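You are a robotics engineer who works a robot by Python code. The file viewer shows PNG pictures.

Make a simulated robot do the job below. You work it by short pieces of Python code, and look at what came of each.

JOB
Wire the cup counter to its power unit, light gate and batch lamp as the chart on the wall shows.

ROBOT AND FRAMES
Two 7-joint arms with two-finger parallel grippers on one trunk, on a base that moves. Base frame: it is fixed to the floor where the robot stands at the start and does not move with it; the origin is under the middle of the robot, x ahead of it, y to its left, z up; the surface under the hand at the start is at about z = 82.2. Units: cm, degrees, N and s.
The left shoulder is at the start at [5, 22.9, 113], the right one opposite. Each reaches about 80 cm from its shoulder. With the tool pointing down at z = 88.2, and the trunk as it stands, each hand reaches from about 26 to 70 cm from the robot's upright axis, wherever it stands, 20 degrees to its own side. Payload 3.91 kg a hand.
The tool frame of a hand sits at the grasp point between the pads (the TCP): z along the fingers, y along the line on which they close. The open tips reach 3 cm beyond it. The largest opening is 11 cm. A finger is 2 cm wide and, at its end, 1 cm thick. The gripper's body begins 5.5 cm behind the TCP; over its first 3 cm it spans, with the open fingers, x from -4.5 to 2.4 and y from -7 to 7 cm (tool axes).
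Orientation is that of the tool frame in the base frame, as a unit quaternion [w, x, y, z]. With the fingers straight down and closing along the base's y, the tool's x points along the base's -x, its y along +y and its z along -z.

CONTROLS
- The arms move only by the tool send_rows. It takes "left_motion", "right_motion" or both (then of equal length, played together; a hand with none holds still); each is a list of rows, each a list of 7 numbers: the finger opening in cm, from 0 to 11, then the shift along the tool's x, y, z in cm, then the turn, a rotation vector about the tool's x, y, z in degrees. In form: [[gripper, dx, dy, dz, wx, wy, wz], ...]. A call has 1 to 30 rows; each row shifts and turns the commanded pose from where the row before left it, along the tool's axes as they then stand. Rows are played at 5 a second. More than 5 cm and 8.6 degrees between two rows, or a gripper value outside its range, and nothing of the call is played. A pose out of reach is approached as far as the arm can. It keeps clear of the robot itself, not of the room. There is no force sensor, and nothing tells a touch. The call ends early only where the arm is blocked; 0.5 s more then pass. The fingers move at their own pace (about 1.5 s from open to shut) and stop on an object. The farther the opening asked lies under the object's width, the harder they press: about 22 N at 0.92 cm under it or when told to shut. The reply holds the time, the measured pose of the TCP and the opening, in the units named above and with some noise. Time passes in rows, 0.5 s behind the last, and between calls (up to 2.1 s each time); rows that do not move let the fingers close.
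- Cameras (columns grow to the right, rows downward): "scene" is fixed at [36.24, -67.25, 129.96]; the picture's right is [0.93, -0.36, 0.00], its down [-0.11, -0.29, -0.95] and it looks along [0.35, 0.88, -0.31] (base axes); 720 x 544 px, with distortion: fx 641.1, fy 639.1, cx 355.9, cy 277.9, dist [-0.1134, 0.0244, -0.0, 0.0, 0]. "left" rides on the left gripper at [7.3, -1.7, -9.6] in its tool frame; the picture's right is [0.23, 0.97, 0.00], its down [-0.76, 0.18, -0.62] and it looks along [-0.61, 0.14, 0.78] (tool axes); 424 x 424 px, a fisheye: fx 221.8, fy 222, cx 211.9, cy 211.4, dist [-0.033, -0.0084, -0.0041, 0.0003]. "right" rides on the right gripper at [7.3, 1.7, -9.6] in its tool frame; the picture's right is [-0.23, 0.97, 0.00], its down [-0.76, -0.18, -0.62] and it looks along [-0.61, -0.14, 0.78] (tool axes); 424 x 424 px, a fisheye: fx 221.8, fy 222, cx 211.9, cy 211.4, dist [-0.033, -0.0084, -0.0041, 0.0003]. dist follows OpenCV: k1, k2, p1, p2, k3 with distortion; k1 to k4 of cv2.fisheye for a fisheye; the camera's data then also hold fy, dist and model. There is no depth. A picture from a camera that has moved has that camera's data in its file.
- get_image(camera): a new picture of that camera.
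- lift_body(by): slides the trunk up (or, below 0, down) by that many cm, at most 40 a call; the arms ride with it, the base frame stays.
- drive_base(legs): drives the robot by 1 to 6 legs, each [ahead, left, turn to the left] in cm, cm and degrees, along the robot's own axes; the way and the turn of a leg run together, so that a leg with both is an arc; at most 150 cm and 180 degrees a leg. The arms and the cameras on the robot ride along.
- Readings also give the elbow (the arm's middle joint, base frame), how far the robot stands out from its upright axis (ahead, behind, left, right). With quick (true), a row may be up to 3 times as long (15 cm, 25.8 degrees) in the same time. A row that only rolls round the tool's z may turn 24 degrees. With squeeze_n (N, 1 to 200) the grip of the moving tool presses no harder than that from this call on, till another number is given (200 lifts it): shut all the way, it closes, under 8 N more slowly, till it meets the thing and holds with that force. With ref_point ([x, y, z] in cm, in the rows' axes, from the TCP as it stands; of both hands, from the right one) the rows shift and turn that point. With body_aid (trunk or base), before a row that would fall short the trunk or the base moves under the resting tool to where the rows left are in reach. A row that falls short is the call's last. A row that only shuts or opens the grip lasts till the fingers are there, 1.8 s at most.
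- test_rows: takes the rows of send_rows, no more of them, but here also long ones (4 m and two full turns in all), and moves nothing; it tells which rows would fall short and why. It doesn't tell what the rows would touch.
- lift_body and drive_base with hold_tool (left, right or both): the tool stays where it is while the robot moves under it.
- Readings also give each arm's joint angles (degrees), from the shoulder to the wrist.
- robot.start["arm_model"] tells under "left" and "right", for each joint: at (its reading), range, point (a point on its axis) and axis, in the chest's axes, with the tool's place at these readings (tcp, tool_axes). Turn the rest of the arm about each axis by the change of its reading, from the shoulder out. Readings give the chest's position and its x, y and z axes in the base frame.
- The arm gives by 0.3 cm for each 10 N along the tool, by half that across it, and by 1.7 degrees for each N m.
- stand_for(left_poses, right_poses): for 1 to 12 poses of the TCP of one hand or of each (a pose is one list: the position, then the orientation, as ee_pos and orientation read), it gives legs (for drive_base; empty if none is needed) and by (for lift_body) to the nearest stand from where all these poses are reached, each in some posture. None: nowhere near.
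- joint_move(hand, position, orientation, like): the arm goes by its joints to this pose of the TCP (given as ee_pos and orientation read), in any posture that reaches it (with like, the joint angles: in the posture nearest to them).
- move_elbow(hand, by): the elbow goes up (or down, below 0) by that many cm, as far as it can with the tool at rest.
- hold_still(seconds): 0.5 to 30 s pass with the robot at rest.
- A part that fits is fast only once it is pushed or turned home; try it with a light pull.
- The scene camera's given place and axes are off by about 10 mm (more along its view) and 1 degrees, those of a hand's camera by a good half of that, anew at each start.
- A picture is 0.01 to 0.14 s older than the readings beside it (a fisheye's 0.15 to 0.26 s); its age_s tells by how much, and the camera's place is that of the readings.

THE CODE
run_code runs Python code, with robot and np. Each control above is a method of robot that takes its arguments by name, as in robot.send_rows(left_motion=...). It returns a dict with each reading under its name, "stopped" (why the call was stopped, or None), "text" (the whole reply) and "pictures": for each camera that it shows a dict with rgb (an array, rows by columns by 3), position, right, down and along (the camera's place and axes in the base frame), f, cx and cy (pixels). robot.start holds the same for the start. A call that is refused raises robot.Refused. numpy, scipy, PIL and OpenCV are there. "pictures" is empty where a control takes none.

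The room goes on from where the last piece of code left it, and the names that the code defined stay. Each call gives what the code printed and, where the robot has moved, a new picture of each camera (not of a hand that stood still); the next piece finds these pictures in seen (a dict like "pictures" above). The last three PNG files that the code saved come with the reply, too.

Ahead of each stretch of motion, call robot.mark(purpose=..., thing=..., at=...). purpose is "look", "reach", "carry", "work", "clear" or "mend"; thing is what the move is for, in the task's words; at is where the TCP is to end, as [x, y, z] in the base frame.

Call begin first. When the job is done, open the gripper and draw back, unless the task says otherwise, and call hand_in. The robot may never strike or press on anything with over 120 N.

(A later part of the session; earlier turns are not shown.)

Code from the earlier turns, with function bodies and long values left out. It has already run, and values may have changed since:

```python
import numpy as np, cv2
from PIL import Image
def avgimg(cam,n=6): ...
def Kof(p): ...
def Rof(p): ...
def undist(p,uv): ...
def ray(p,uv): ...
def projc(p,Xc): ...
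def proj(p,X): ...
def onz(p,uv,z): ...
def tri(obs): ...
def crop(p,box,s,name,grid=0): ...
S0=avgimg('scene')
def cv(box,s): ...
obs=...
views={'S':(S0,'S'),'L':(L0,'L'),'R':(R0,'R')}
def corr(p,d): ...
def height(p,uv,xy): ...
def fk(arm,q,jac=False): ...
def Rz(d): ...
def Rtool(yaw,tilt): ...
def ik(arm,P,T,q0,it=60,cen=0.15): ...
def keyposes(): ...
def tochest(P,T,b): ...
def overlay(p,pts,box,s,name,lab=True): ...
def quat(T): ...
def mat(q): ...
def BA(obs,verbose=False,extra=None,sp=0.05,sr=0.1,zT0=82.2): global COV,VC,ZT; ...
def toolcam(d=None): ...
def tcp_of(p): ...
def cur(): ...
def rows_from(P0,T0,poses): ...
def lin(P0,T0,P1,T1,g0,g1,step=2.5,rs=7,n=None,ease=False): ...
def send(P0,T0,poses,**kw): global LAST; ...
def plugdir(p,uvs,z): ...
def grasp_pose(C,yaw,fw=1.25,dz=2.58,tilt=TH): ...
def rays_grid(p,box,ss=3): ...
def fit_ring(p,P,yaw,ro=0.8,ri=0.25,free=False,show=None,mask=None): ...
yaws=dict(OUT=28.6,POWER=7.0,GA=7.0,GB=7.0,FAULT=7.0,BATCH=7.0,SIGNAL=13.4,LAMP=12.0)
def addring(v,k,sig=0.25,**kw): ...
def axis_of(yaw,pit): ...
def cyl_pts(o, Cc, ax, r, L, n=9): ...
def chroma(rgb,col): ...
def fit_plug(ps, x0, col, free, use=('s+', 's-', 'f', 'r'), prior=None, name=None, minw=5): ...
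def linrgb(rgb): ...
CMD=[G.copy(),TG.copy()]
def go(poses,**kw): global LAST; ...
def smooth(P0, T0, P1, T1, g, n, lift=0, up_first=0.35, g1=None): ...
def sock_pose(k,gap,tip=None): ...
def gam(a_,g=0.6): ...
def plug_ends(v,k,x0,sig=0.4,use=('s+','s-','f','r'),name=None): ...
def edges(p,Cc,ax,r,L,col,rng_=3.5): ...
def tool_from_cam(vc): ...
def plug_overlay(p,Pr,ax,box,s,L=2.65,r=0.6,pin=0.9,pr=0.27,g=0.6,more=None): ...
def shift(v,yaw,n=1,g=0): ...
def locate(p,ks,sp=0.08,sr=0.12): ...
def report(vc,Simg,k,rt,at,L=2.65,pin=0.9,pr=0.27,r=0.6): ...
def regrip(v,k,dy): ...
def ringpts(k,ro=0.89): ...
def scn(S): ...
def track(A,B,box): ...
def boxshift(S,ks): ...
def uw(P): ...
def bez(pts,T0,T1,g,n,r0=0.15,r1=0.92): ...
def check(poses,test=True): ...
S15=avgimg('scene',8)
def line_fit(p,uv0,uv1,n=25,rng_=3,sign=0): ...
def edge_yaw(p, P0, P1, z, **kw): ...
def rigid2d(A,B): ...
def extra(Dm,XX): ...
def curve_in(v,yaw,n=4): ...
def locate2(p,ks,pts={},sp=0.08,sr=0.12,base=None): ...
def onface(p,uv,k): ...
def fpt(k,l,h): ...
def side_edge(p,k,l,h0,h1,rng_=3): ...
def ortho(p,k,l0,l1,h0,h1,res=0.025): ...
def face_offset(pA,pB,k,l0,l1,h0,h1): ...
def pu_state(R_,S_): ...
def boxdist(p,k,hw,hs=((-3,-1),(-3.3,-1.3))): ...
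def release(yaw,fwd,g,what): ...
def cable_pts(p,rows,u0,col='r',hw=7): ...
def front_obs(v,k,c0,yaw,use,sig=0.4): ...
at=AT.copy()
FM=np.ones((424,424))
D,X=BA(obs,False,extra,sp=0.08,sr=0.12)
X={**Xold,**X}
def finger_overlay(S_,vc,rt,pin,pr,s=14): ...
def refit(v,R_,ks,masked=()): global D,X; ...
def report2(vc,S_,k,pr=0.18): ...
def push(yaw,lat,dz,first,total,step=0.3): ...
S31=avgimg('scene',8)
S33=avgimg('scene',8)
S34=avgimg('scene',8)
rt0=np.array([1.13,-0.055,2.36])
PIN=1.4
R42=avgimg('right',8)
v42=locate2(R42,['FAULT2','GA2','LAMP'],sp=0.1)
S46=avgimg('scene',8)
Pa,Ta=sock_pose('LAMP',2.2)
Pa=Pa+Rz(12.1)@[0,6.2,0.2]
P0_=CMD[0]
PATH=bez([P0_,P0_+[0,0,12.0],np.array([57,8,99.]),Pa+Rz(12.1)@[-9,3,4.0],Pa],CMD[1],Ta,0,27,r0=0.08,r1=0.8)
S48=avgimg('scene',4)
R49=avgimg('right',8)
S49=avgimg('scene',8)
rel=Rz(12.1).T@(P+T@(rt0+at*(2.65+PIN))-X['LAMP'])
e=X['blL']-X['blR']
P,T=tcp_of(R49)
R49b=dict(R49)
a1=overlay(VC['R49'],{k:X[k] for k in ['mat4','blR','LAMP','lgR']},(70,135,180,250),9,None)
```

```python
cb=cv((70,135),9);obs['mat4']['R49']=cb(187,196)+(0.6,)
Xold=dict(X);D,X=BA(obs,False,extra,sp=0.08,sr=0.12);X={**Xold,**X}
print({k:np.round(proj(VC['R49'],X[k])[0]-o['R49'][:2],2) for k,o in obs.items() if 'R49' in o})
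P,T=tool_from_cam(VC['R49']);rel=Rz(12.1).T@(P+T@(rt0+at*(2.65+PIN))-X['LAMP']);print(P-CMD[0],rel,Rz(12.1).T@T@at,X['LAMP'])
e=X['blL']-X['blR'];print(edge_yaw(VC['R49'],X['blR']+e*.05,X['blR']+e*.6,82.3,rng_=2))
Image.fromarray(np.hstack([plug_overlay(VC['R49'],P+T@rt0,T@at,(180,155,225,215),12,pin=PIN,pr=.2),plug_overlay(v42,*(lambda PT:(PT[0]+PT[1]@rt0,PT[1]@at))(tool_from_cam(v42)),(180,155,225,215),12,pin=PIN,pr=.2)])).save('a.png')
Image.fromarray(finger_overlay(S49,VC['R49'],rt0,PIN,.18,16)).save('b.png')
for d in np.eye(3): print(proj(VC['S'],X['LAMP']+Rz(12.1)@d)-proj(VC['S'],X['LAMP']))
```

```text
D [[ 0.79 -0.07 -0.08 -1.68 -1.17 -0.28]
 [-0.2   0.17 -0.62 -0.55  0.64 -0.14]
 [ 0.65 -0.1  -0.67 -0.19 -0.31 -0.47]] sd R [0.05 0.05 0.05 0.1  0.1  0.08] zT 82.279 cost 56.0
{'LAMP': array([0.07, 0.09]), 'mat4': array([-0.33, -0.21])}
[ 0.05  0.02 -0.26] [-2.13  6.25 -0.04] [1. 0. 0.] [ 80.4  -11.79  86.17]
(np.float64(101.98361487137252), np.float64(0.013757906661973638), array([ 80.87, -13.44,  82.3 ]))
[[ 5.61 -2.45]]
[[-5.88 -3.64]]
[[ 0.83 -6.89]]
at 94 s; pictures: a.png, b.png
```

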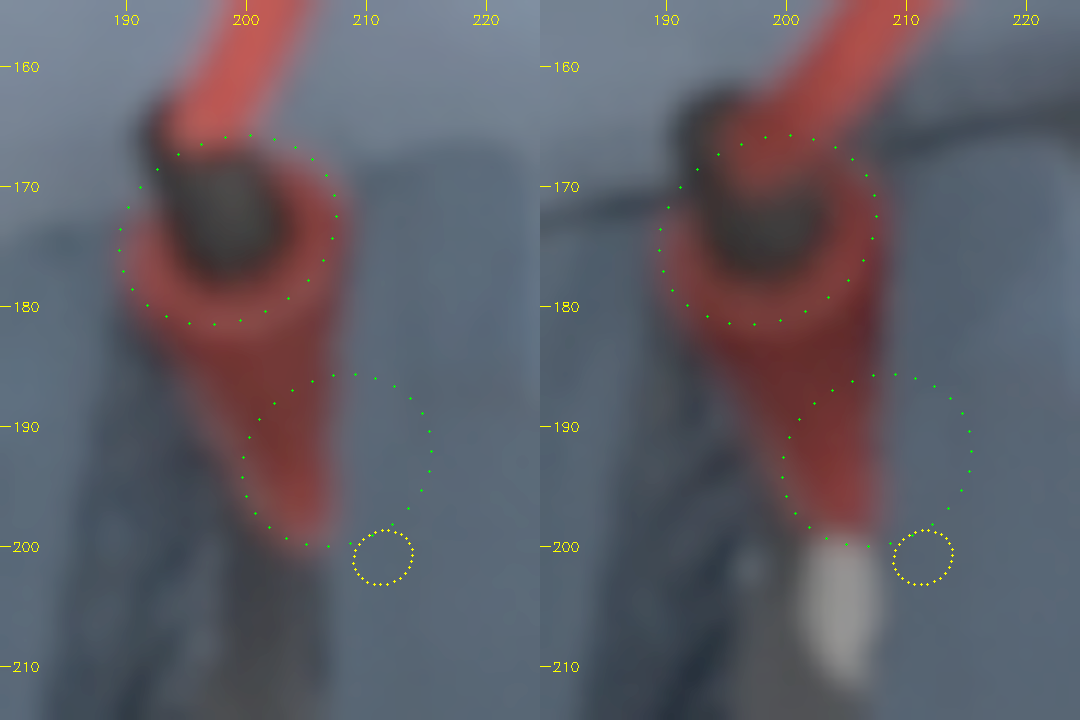

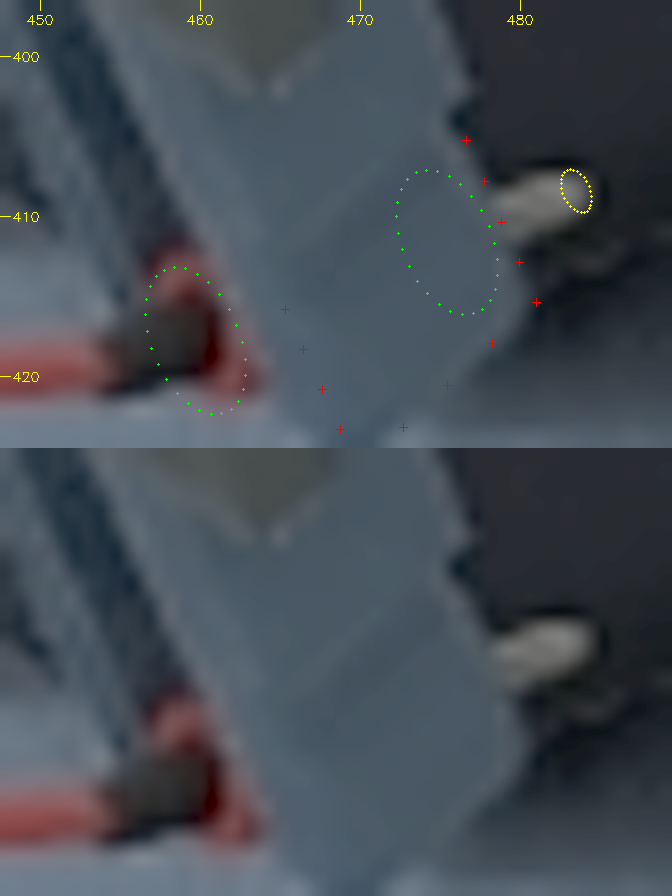

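```python
go(curve_in([1.75,-6.25,0.0],12.05,7))
R50=avgimg('right',8);S50=avgimg('scene',8)
def blend(R_):
    P,T=tcp_of(R_);q=dict(R_);q['position']=R_['position']+0.5*(np.array(LAST['right_ee_pos'])-P);return corr(q,D['R'])
v50=blend(R50)
report2(v50,S50,'LAMP')
print('edges R49',side_edge(VC['R49'],'LAMP',-4.8,-3,0),'R50',side_edge(v50,'LAMP',4.9,-3,0),side_edge(v50,'LAMP',-4.8,-3.3,-1.5))
ims=[ortho(p,'LAMP',-3,3,-1.5,3.2) for p in (VC['R49'],v50)]
Image.fromarray(cv2.resize(gam(np.hstack(ims).clip(0,255)),None,fx=2.4,fy=2.4)).save('c.png')
```

```text
t 95.5 stopped None grip 1.14 q [74.5, 57.9, -77.2, 51.2, 88.4, -57.7, -9.6] elbow [37.63, -14.62, 108.38] chest [5.86, 27.88, 112.92]
 cmd [ 75.94 -12.71  89.  ] pic err [ 0.09  0.01 -0.26] read err [-0.05 -0.02 -0.26] rot err [ 0.18 -0.15  0.09] [ 0.17 -0.22  0.1 ]
tool-cmd [ 0.02  0.   -0.26] tip rel socket [-0.42 -0.01 -0.03] axis [1. 0. 0.]
edges R49 (-4.73, 0.011) R50 (4.903, 0.022) (-4.797, 0.008)
at 96 s; pictures: scene, right, b.png, a.png, c.png
```

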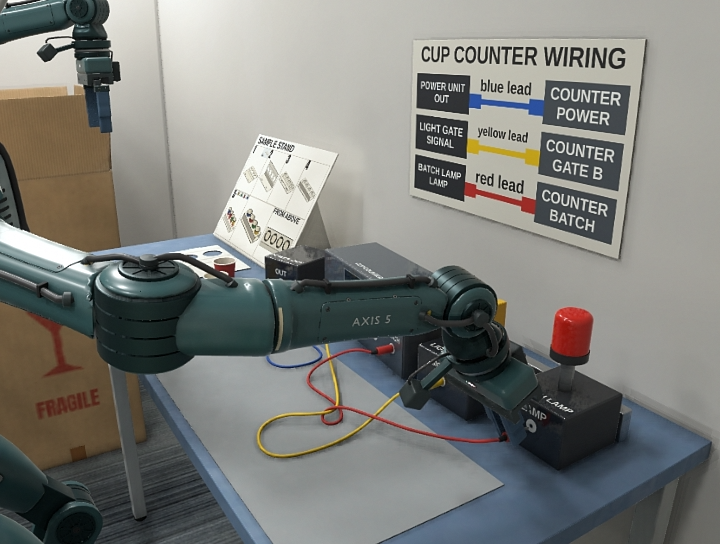

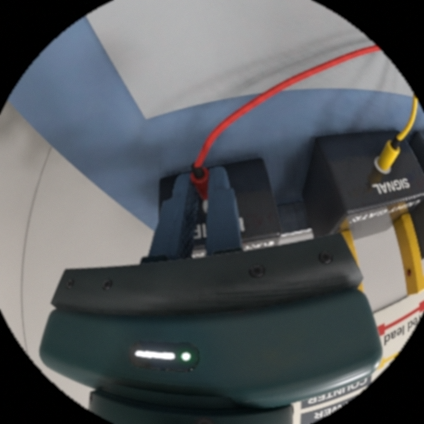

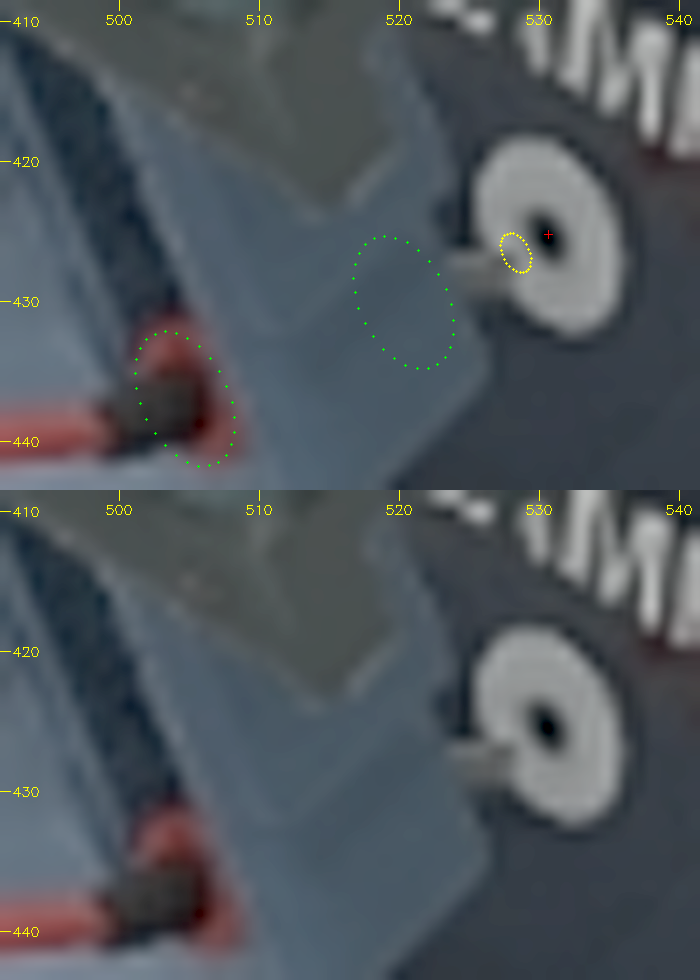

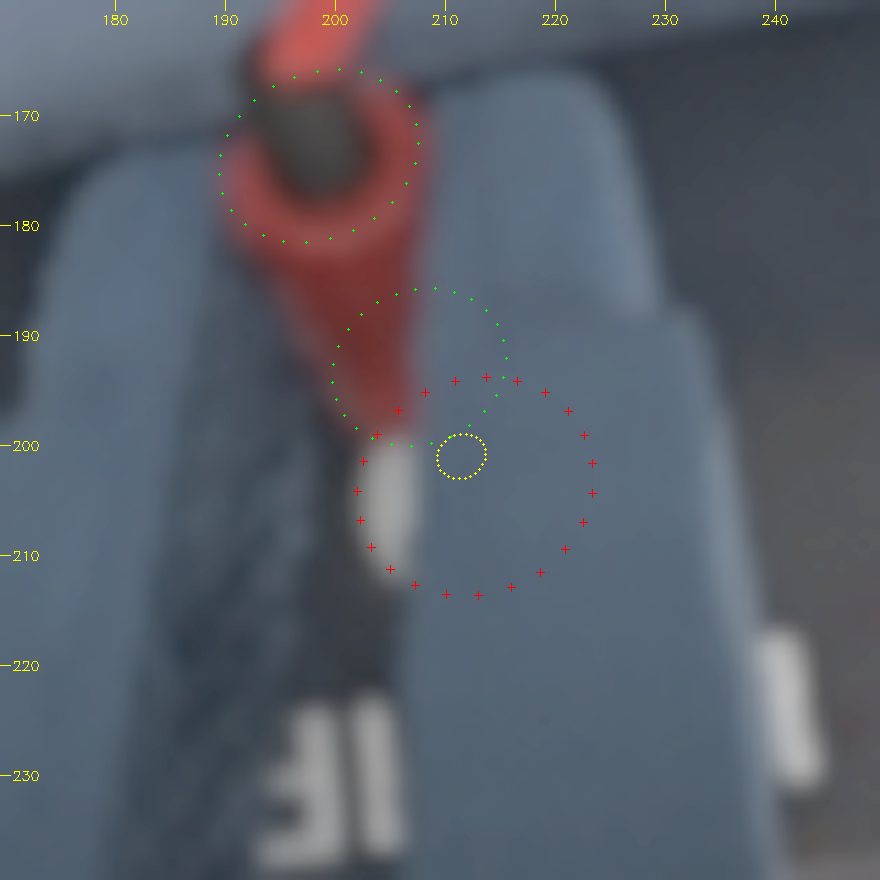

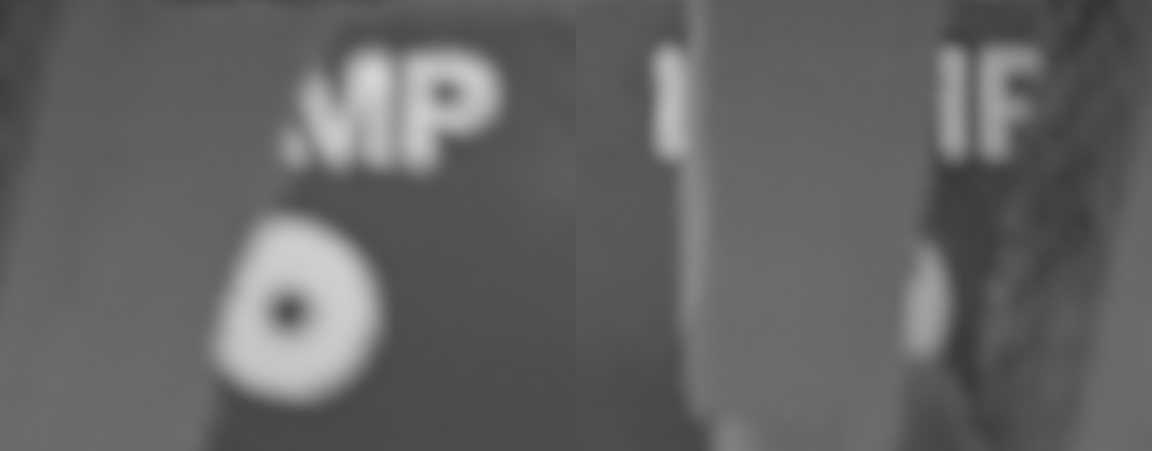

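```python
robot.mark(purpose='work',thing='push the red plug into the batch lamp LAMP socket',at=(CMD[0]+Rz(12)@[1.9,0,0.05]).round(1).tolist())
go(push(12.0,0.0,0.05,0.22,1.7))
R51=avgimg('right',8);S51=avgimg('scene',8)
v51=blend(R51)
report2(v51,S51,'LAMP')
print('lamp shift px',track(S50,S51,(552,455,570,474)),track(S50,S51,(600,385,625,402)),'plug in grip',track(R50,R51,(192,170,206,184)))
```

```text
t 97.5 stopped None grip 1.14 q [75.6, 53.6, -76.5, 44.1, 88.7, -59.1, -12.8] elbow [39.12, -13.15, 108.62] chest [5.75, 27.94, 113.09]
 cmd [ 77.6  -12.36  89.05] pic err [-0.43  0.09 -0.27] read err [-0.27 -0.02 -0.17] rot err [0.09 0.46 0.19] [0.3  0.41 0.25]
tool-cmd [-0.35  0.04 -0.22] tip rel socket [0.9  0.1  0.01] axis [ 1.    0.   -0.01]
lamp shift px [-0.16  0.29  0.99] [ 0. -0.  1.] plug in grip [ 0.01 -0.39  0.94]
at 98 s; pictures: scene, right, b.png, a.png
```

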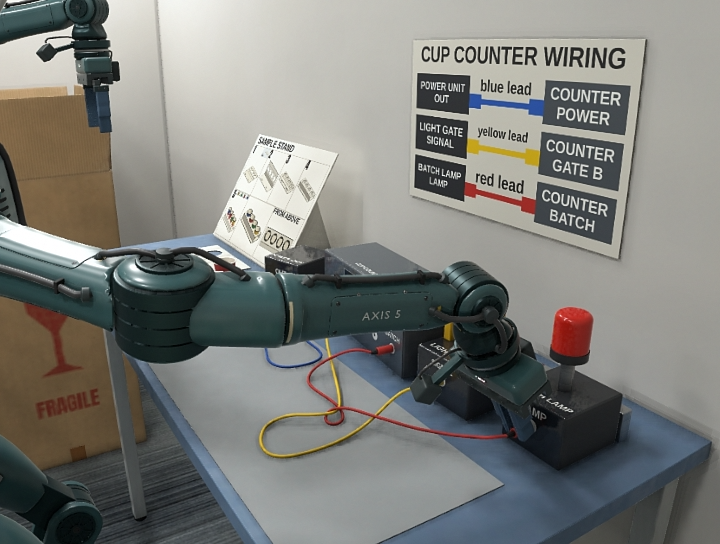

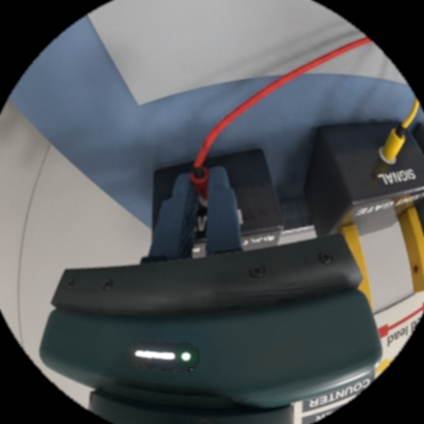

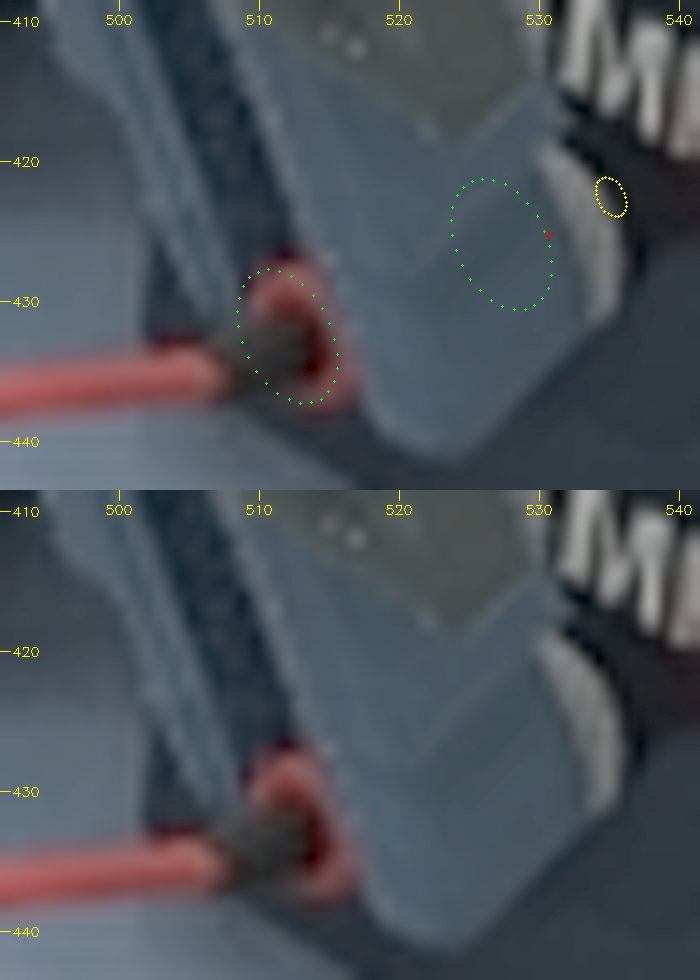

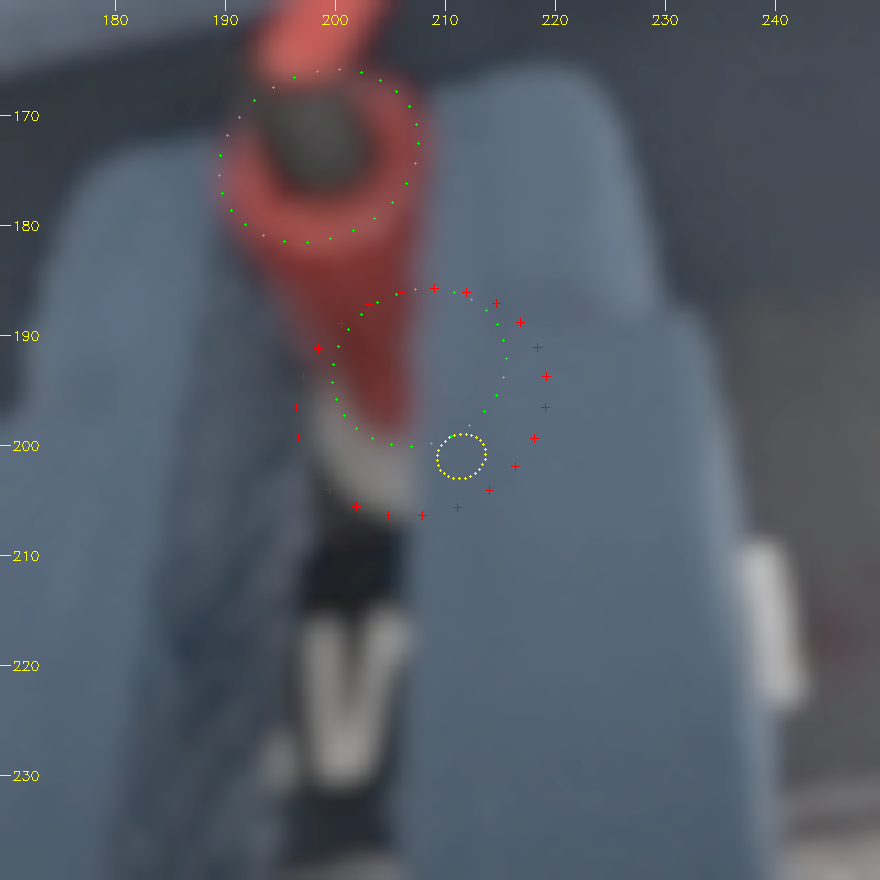

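```python
go(shift([0.98,0,0],12.0,3))
R52=avgimg('right',8);S52=avgimg('scene',8)
v52=blend(R52)
report2(v52,S52,'LAMP')
print('lamp shift px',track(S50,S52,(600,385,625,402)),'plug in grip',track(R50,R52,(192,170,206,184)))
```

```text
t 98.4 stopped None grip 1.14 q [76.3, 50.8, -76.1, 39.2, 89.0, -60.1, -15.2] elbow [39.92, -11.85, 108.41] chest [5.65, 27.87, 112.98]
 cmd [ 78.56 -12.16  89.05] pic err [-0.76 -0.13 -0.2 ] read err [-0.72 -0.13 -0.41] rot err [0.12 1.05 0.17] [0.01 0.97 0.2 ]
tool-cmd [-0.74 -0.13 -0.3 ] tip rel socket [ 1.44  0.02 -0.11] axis [ 1.    0.   -0.02]
lamp shift px [ 0.31 -0.13  1.  ] plug in grip [-0.   -0.61  0.94]
at 98 s; pictures: scene, right, b.png, a.png
```

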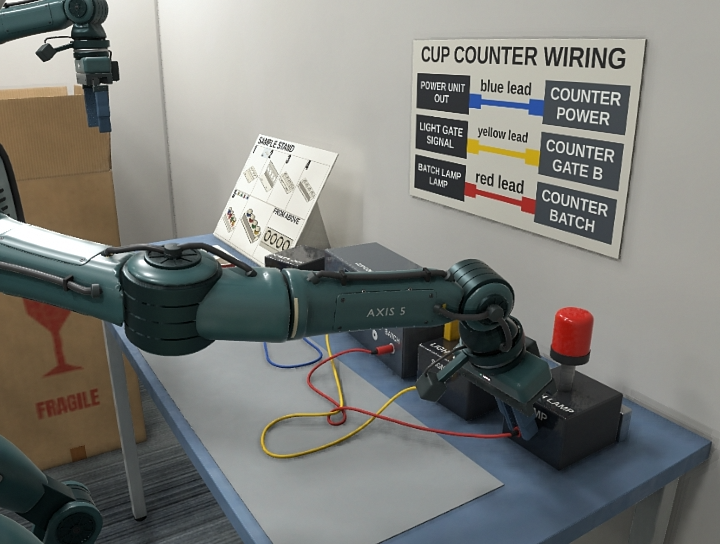

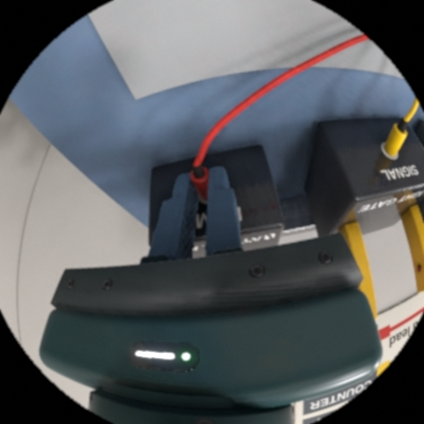

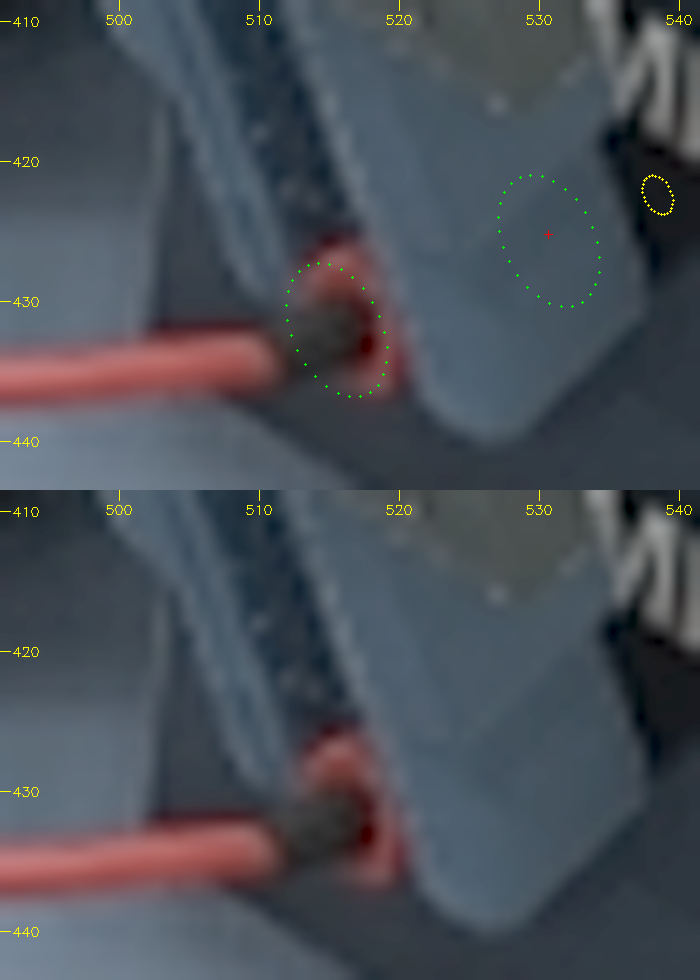

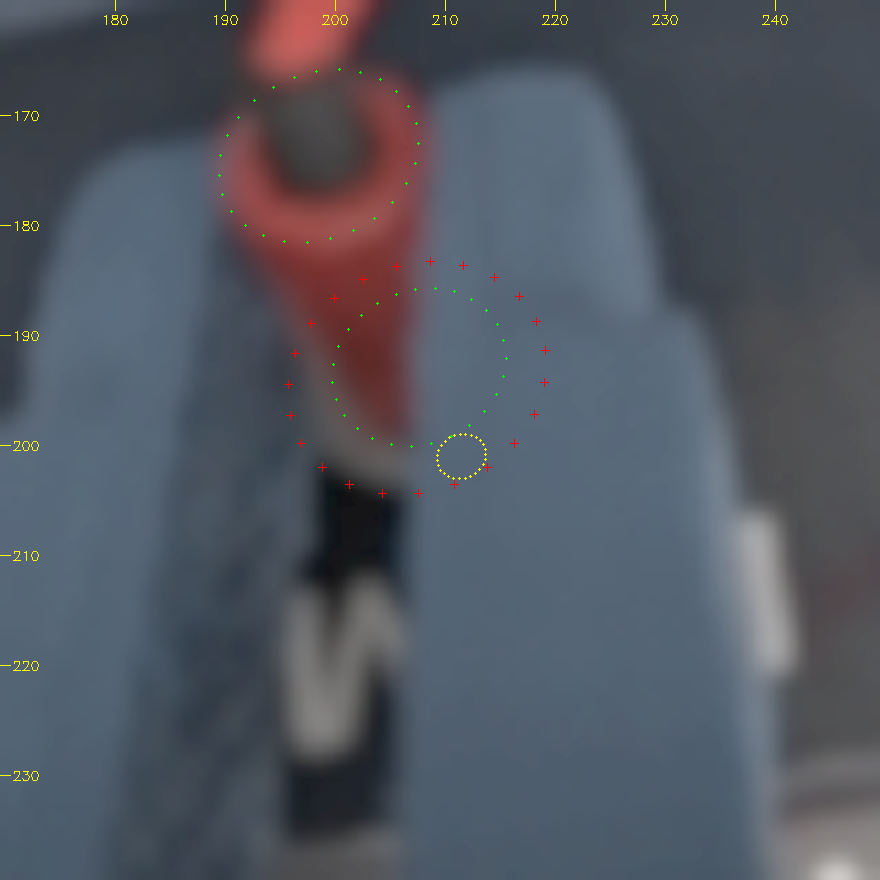

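```python
robot.mark(purpose='work',thing='light pull on the red plug in LAMP',at=(CMD[0]+Rz(12)@[-.88,0,0]).round(1).tolist())
go(shift([-0.89,0,0],12.0,3))
R53=avgimg('right',8);S53=avgimg('scene',8)
report2(blend(R53),S53,'LAMP')
print('label',track(R52,R53,(194,208,206,230)),'lamp shift px',track(S50,S53,(600,385,625,402)),'plug in grip',track(R52,R53,(192,170,206,184)))
```

```text
t 99.2 stopped None grip 1.14 q [75.6, 52.8, -76.0, 42.9, 88.4, -58.6, -13.2] elbow [39.14, -12.87, 108.47] chest [5.88, 27.92, 112.98]
 cmd [ 77.69 -12.34  89.05] pic err [ 0.15  0.07 -0.22] read err [ 0.1   0.06 -0.44] rot err [ 0.13 -0.1  -0.04] [ 0.2  -0.32 -0.01]
tool-cmd [ 0.12  0.07 -0.33] tip rel socket [ 1.49  0.01 -0.06] axis [ 1. -0.  0.]
label [-0.07  0.01  0.97] lamp shift px [ 0.51 -0.17  1.  ] plug in grip [-0.03  0.04  0.97]
at 99 s; pictures: scene, b.png, a.png
```

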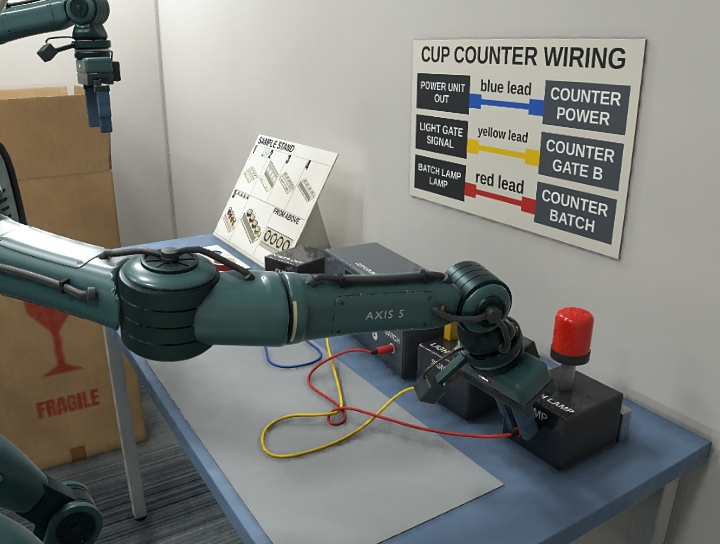

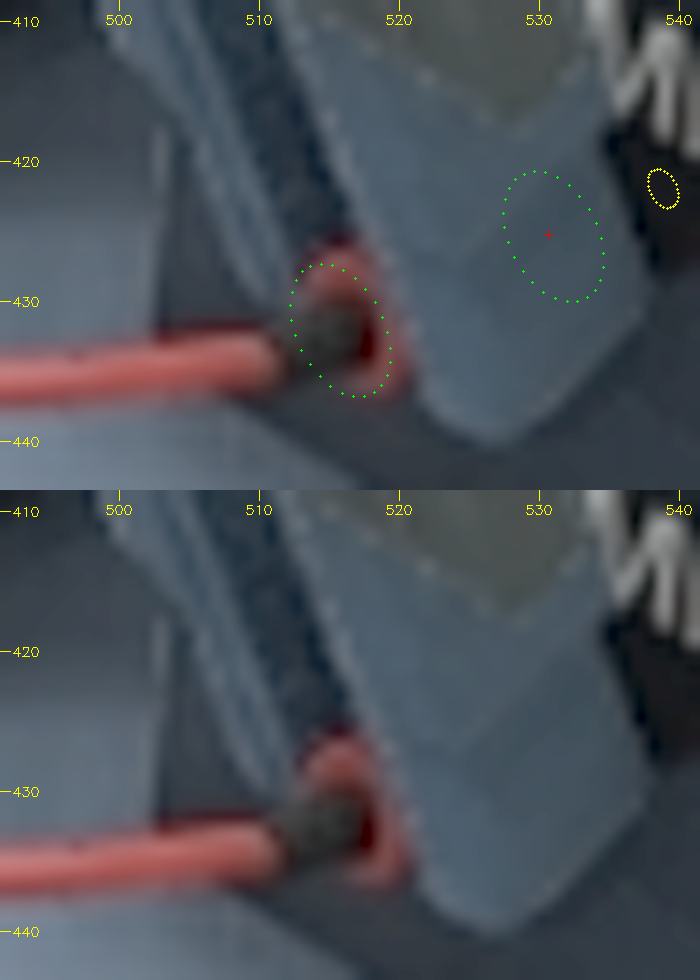

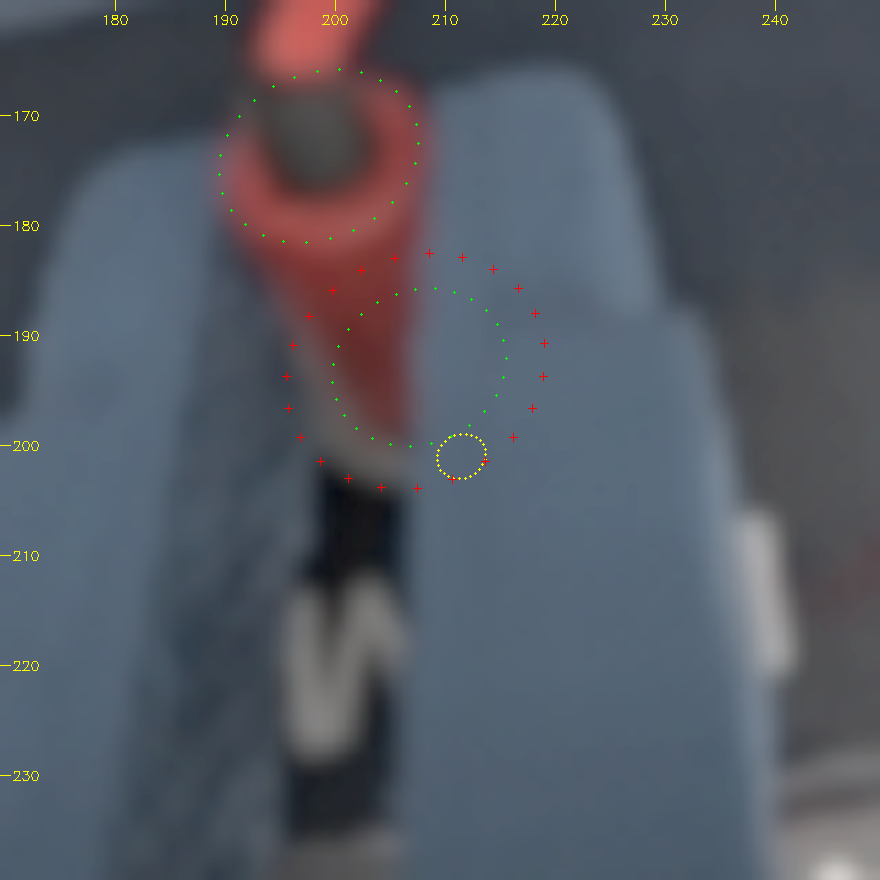

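```python
poses1,up=release(12.0,0.12,2.6,'red plug in LAMP')
end=np.array([54.,10.,109.]);Te=Rtool(11.4,15)
poses2=bez([up,up-CMD[1][:,2]*9,end+[5,-6,-2],end],CMD[1],Te,2.6,14,r0=0.2,r1=1.0)
poses2=[(min(11,2.6+max(0,i-1)*1.2),P,T) for i,(g,P,T) in enumerate(poses2)]
check(poses1+poses2)
robot.mark(purpose='clear',thing='red plug in LAMP',at=end.tolist())
go(poses1+poses2)
R54=avgimg('right',8);S54=avgimg('scene',8)
Image.fromarray(gam(crop(S54,(240,240,580,470),3.7,None),.8)).save('a.png')
Image.fromarray(gam(crop(R54,(20,40,424,280),3,None),.8)).save('b.png')
ks=['OUT','POWER2','GB2','BATCH2','SIGNAL','LAMP'];ims=[]
for k in ks:
    c0=proj(VC['S'],X[k])[0].astype(int);ims.append(gam(crop(S54,(c0[0]-26,c0[1]-20,c0[0]+14,c0[1]+14),10,None),.7))
Image.fromarray(np.vstack([np.hstack(ims[:3]),np.hstack(ims[3:])])).save('c.png')
print('cups',track(S0,S54,(120,255,240,312)),'stand',track(S0,S54,(225,140,330,245)))
```

```text
max step 3.25 max turn 1.21 n 18
low corner [[78.3, -12.2, 85.9], [78.3, -12.2, 85.9], [78.3, -12.2, 85.9], [77.5, -12.4, 87.5], [76.5, -12.3, 89.2], [75.2, -11.7, 91.0], [73.7, -10.7, 92.7], [72.0, -9.4, 94.3], [70.1, -7.7, 95.9], [68.1, -5.8, 97.5], [66.1, -3.8, 98.9], [64.1, -1.6, 100.3], [62.0, 0.6, 101.6], [60.1, 2.8, 102.7], [58.2, 4.9, 103.7], [56.6, 6.8, 104.6], [55.1, 8.5, 105.3], [53.8, 10.0, 105.8]]
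every row is in reach
t 103.2 stopped None grip 11.0 q [100.5, 61.5, -75.2, 113.8, 92.0, -100.8, 52.6] elbow [36.34, -16.15, 116.53] chest [5.81, 27.69, 112.8]
 cmd [ 54.  10. 109.] pic err [-0.07 -0.13 -0.39] read err [-0.07 -0.14 -0.32] rot err [ 0.01 -0.27 -0.41] [-0.01 -0.35 -0.53]
cups [0.04 0.04 1.06] stand [0.03 0.07 1.03]
at 103 s; pictures: scene, right, a.png, b.png, c.png
```

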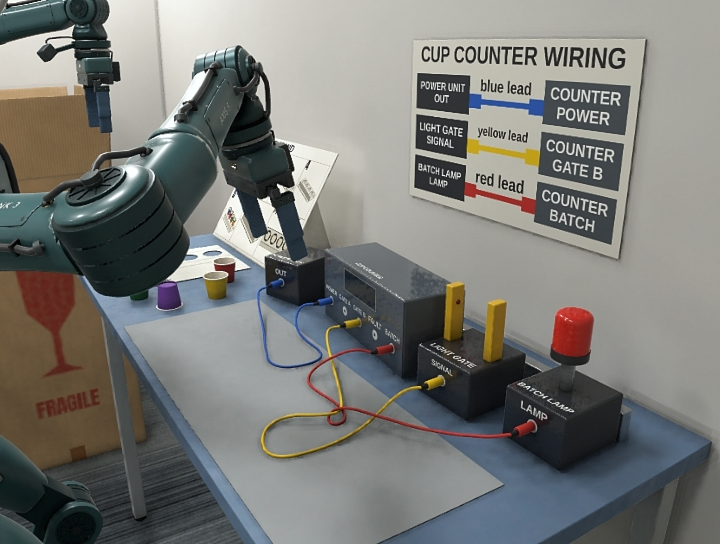

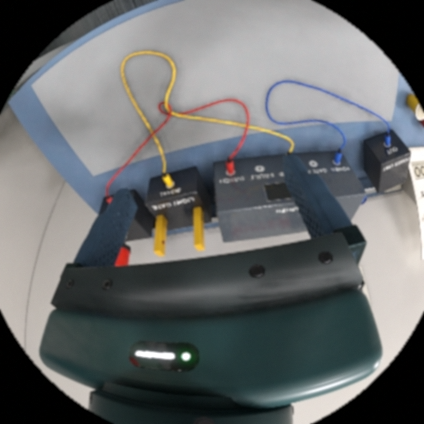

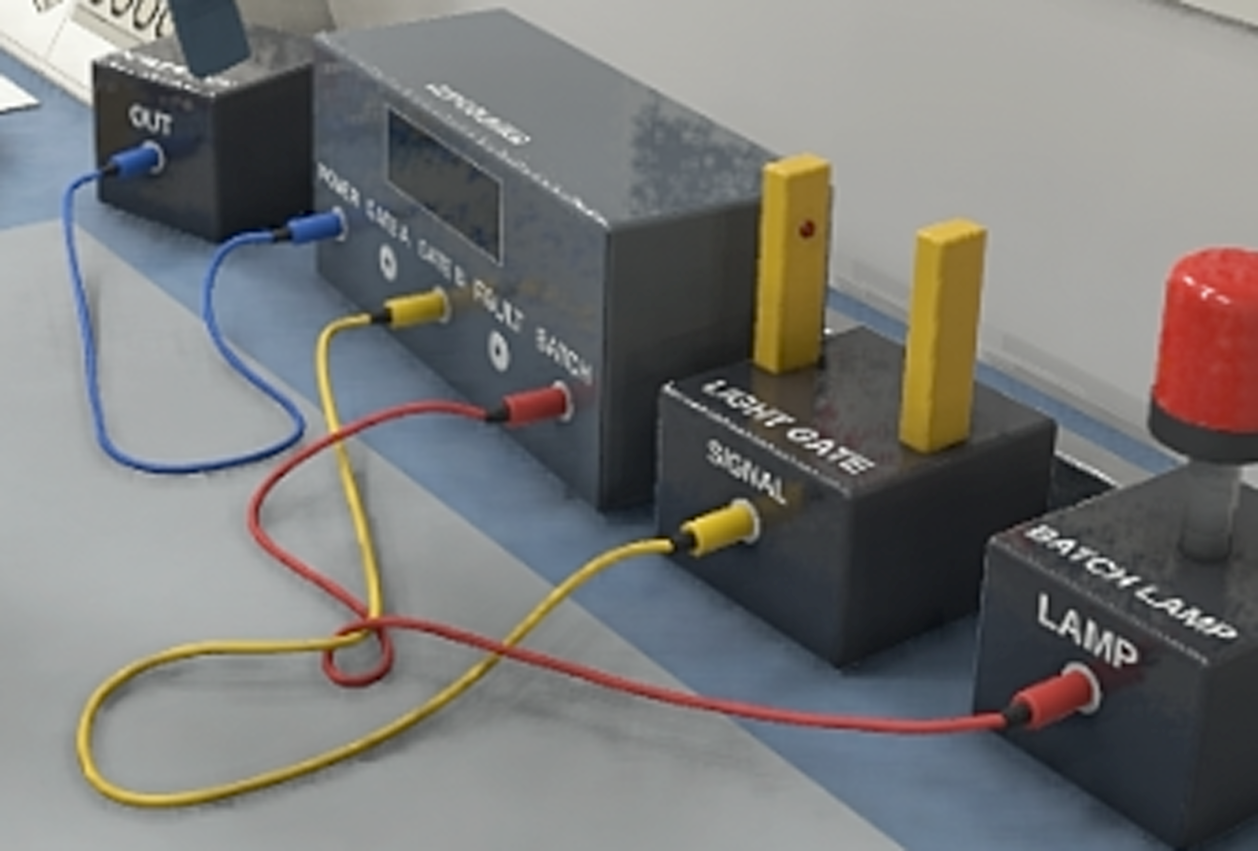

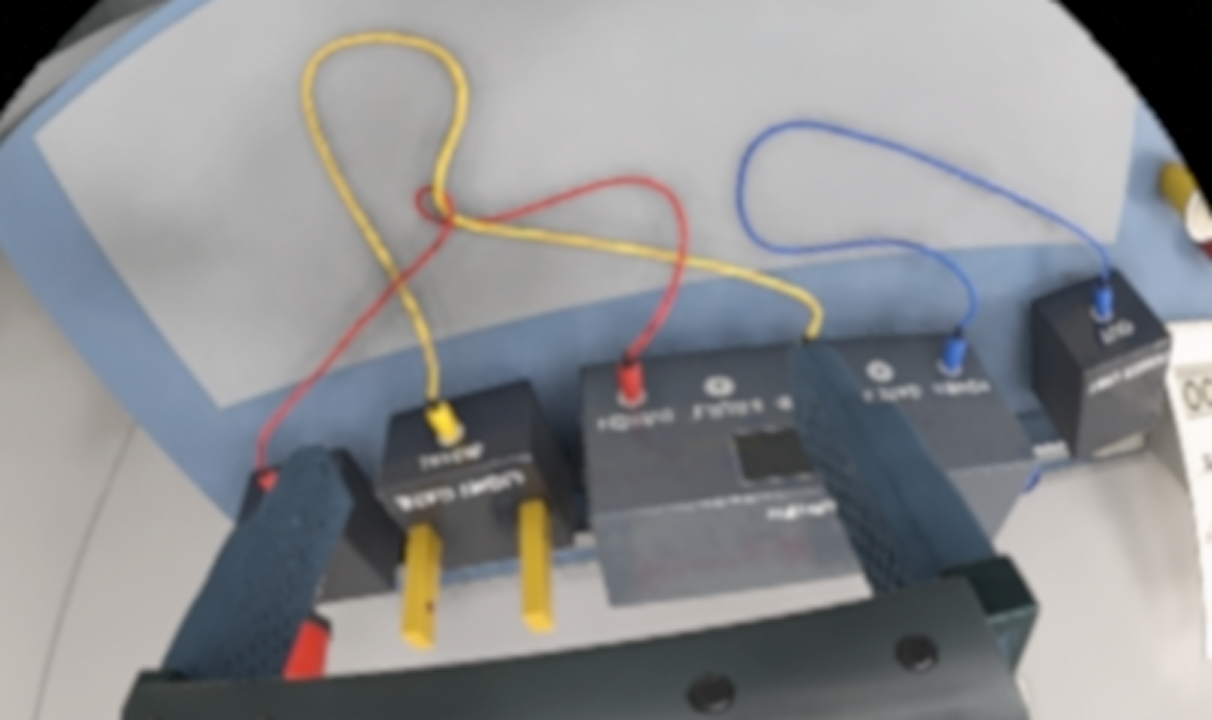

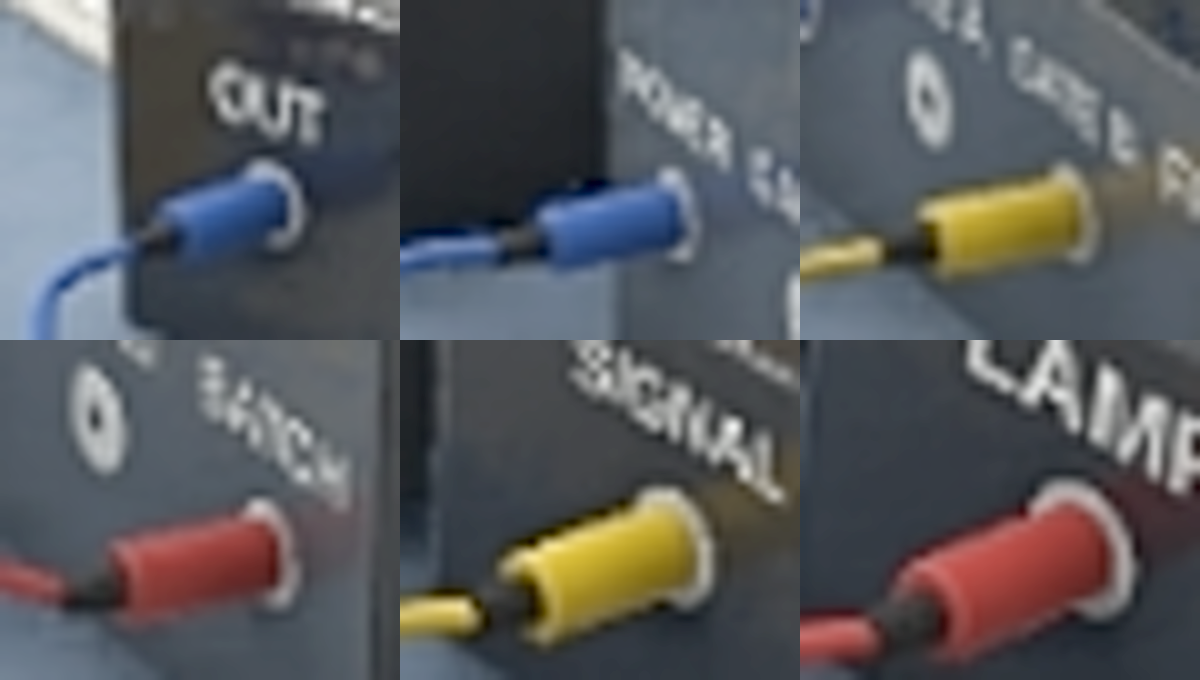

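```python
robot.hold_still(seconds=2)
S55=avgimg('scene',8)
for k,S_ in [('POWER2',S15),('OUT',S31),('SIGNAL',S31),('GB2',S46),('BATCH2',S46),('LAMP',S54)]:
    c0=proj(VC['S'],X[k]-axis_of(yaws.get(k,6.5),0)*2.6)[0].astype(int)
    print(k,track(S_,S55,(c0[0]-4,c0[1]-5,c0[0]+7,c0[1]+6)))
print('lead loop',track(S54,S55,(320,400,352,430)))
```

```text
POWER2 [-0.09  0.12  0.86]
OUT [ 0.65 -0.18  1.  ]
SIGNAL [-0.03 -0.04  1.02]
GB2 [0.04 0.04 1.  ]
BATCH2 [ 0.06 -0.1   1.08]
LAMP [ 0. -0.  1.]
lead loop [-0. -0.  1.]
at 105 s; pictures: scene
```

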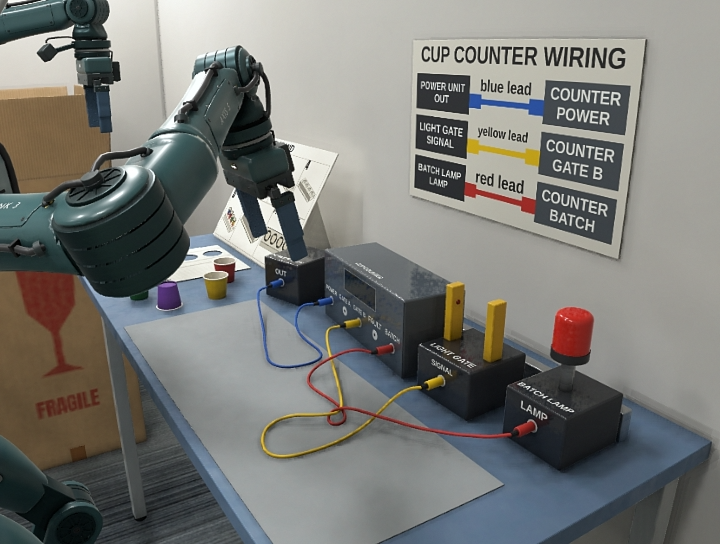

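```python
print(track(S33,S55,(272,279,286,289)),track(S34,S55,(272,279,286,289)))
Image.fromarray(np.hstack([gam(crop(q,(258,266,294,296),11,None),.7) for q in (S31,S33,S55)])).save('a.png')
```

```text
[0.01 0.02 0.99] [0.01 0.03 1.  ]
at 105 s; pictures: a.png
```

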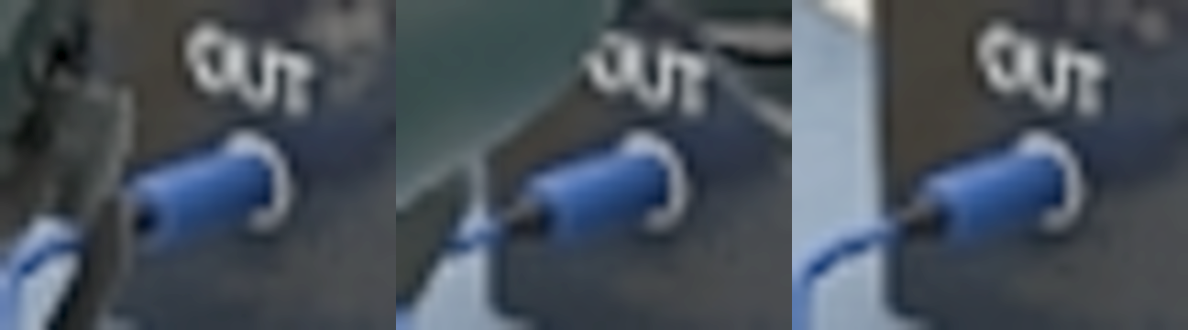

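Request:
hand_in()

```text
Handed in.
```

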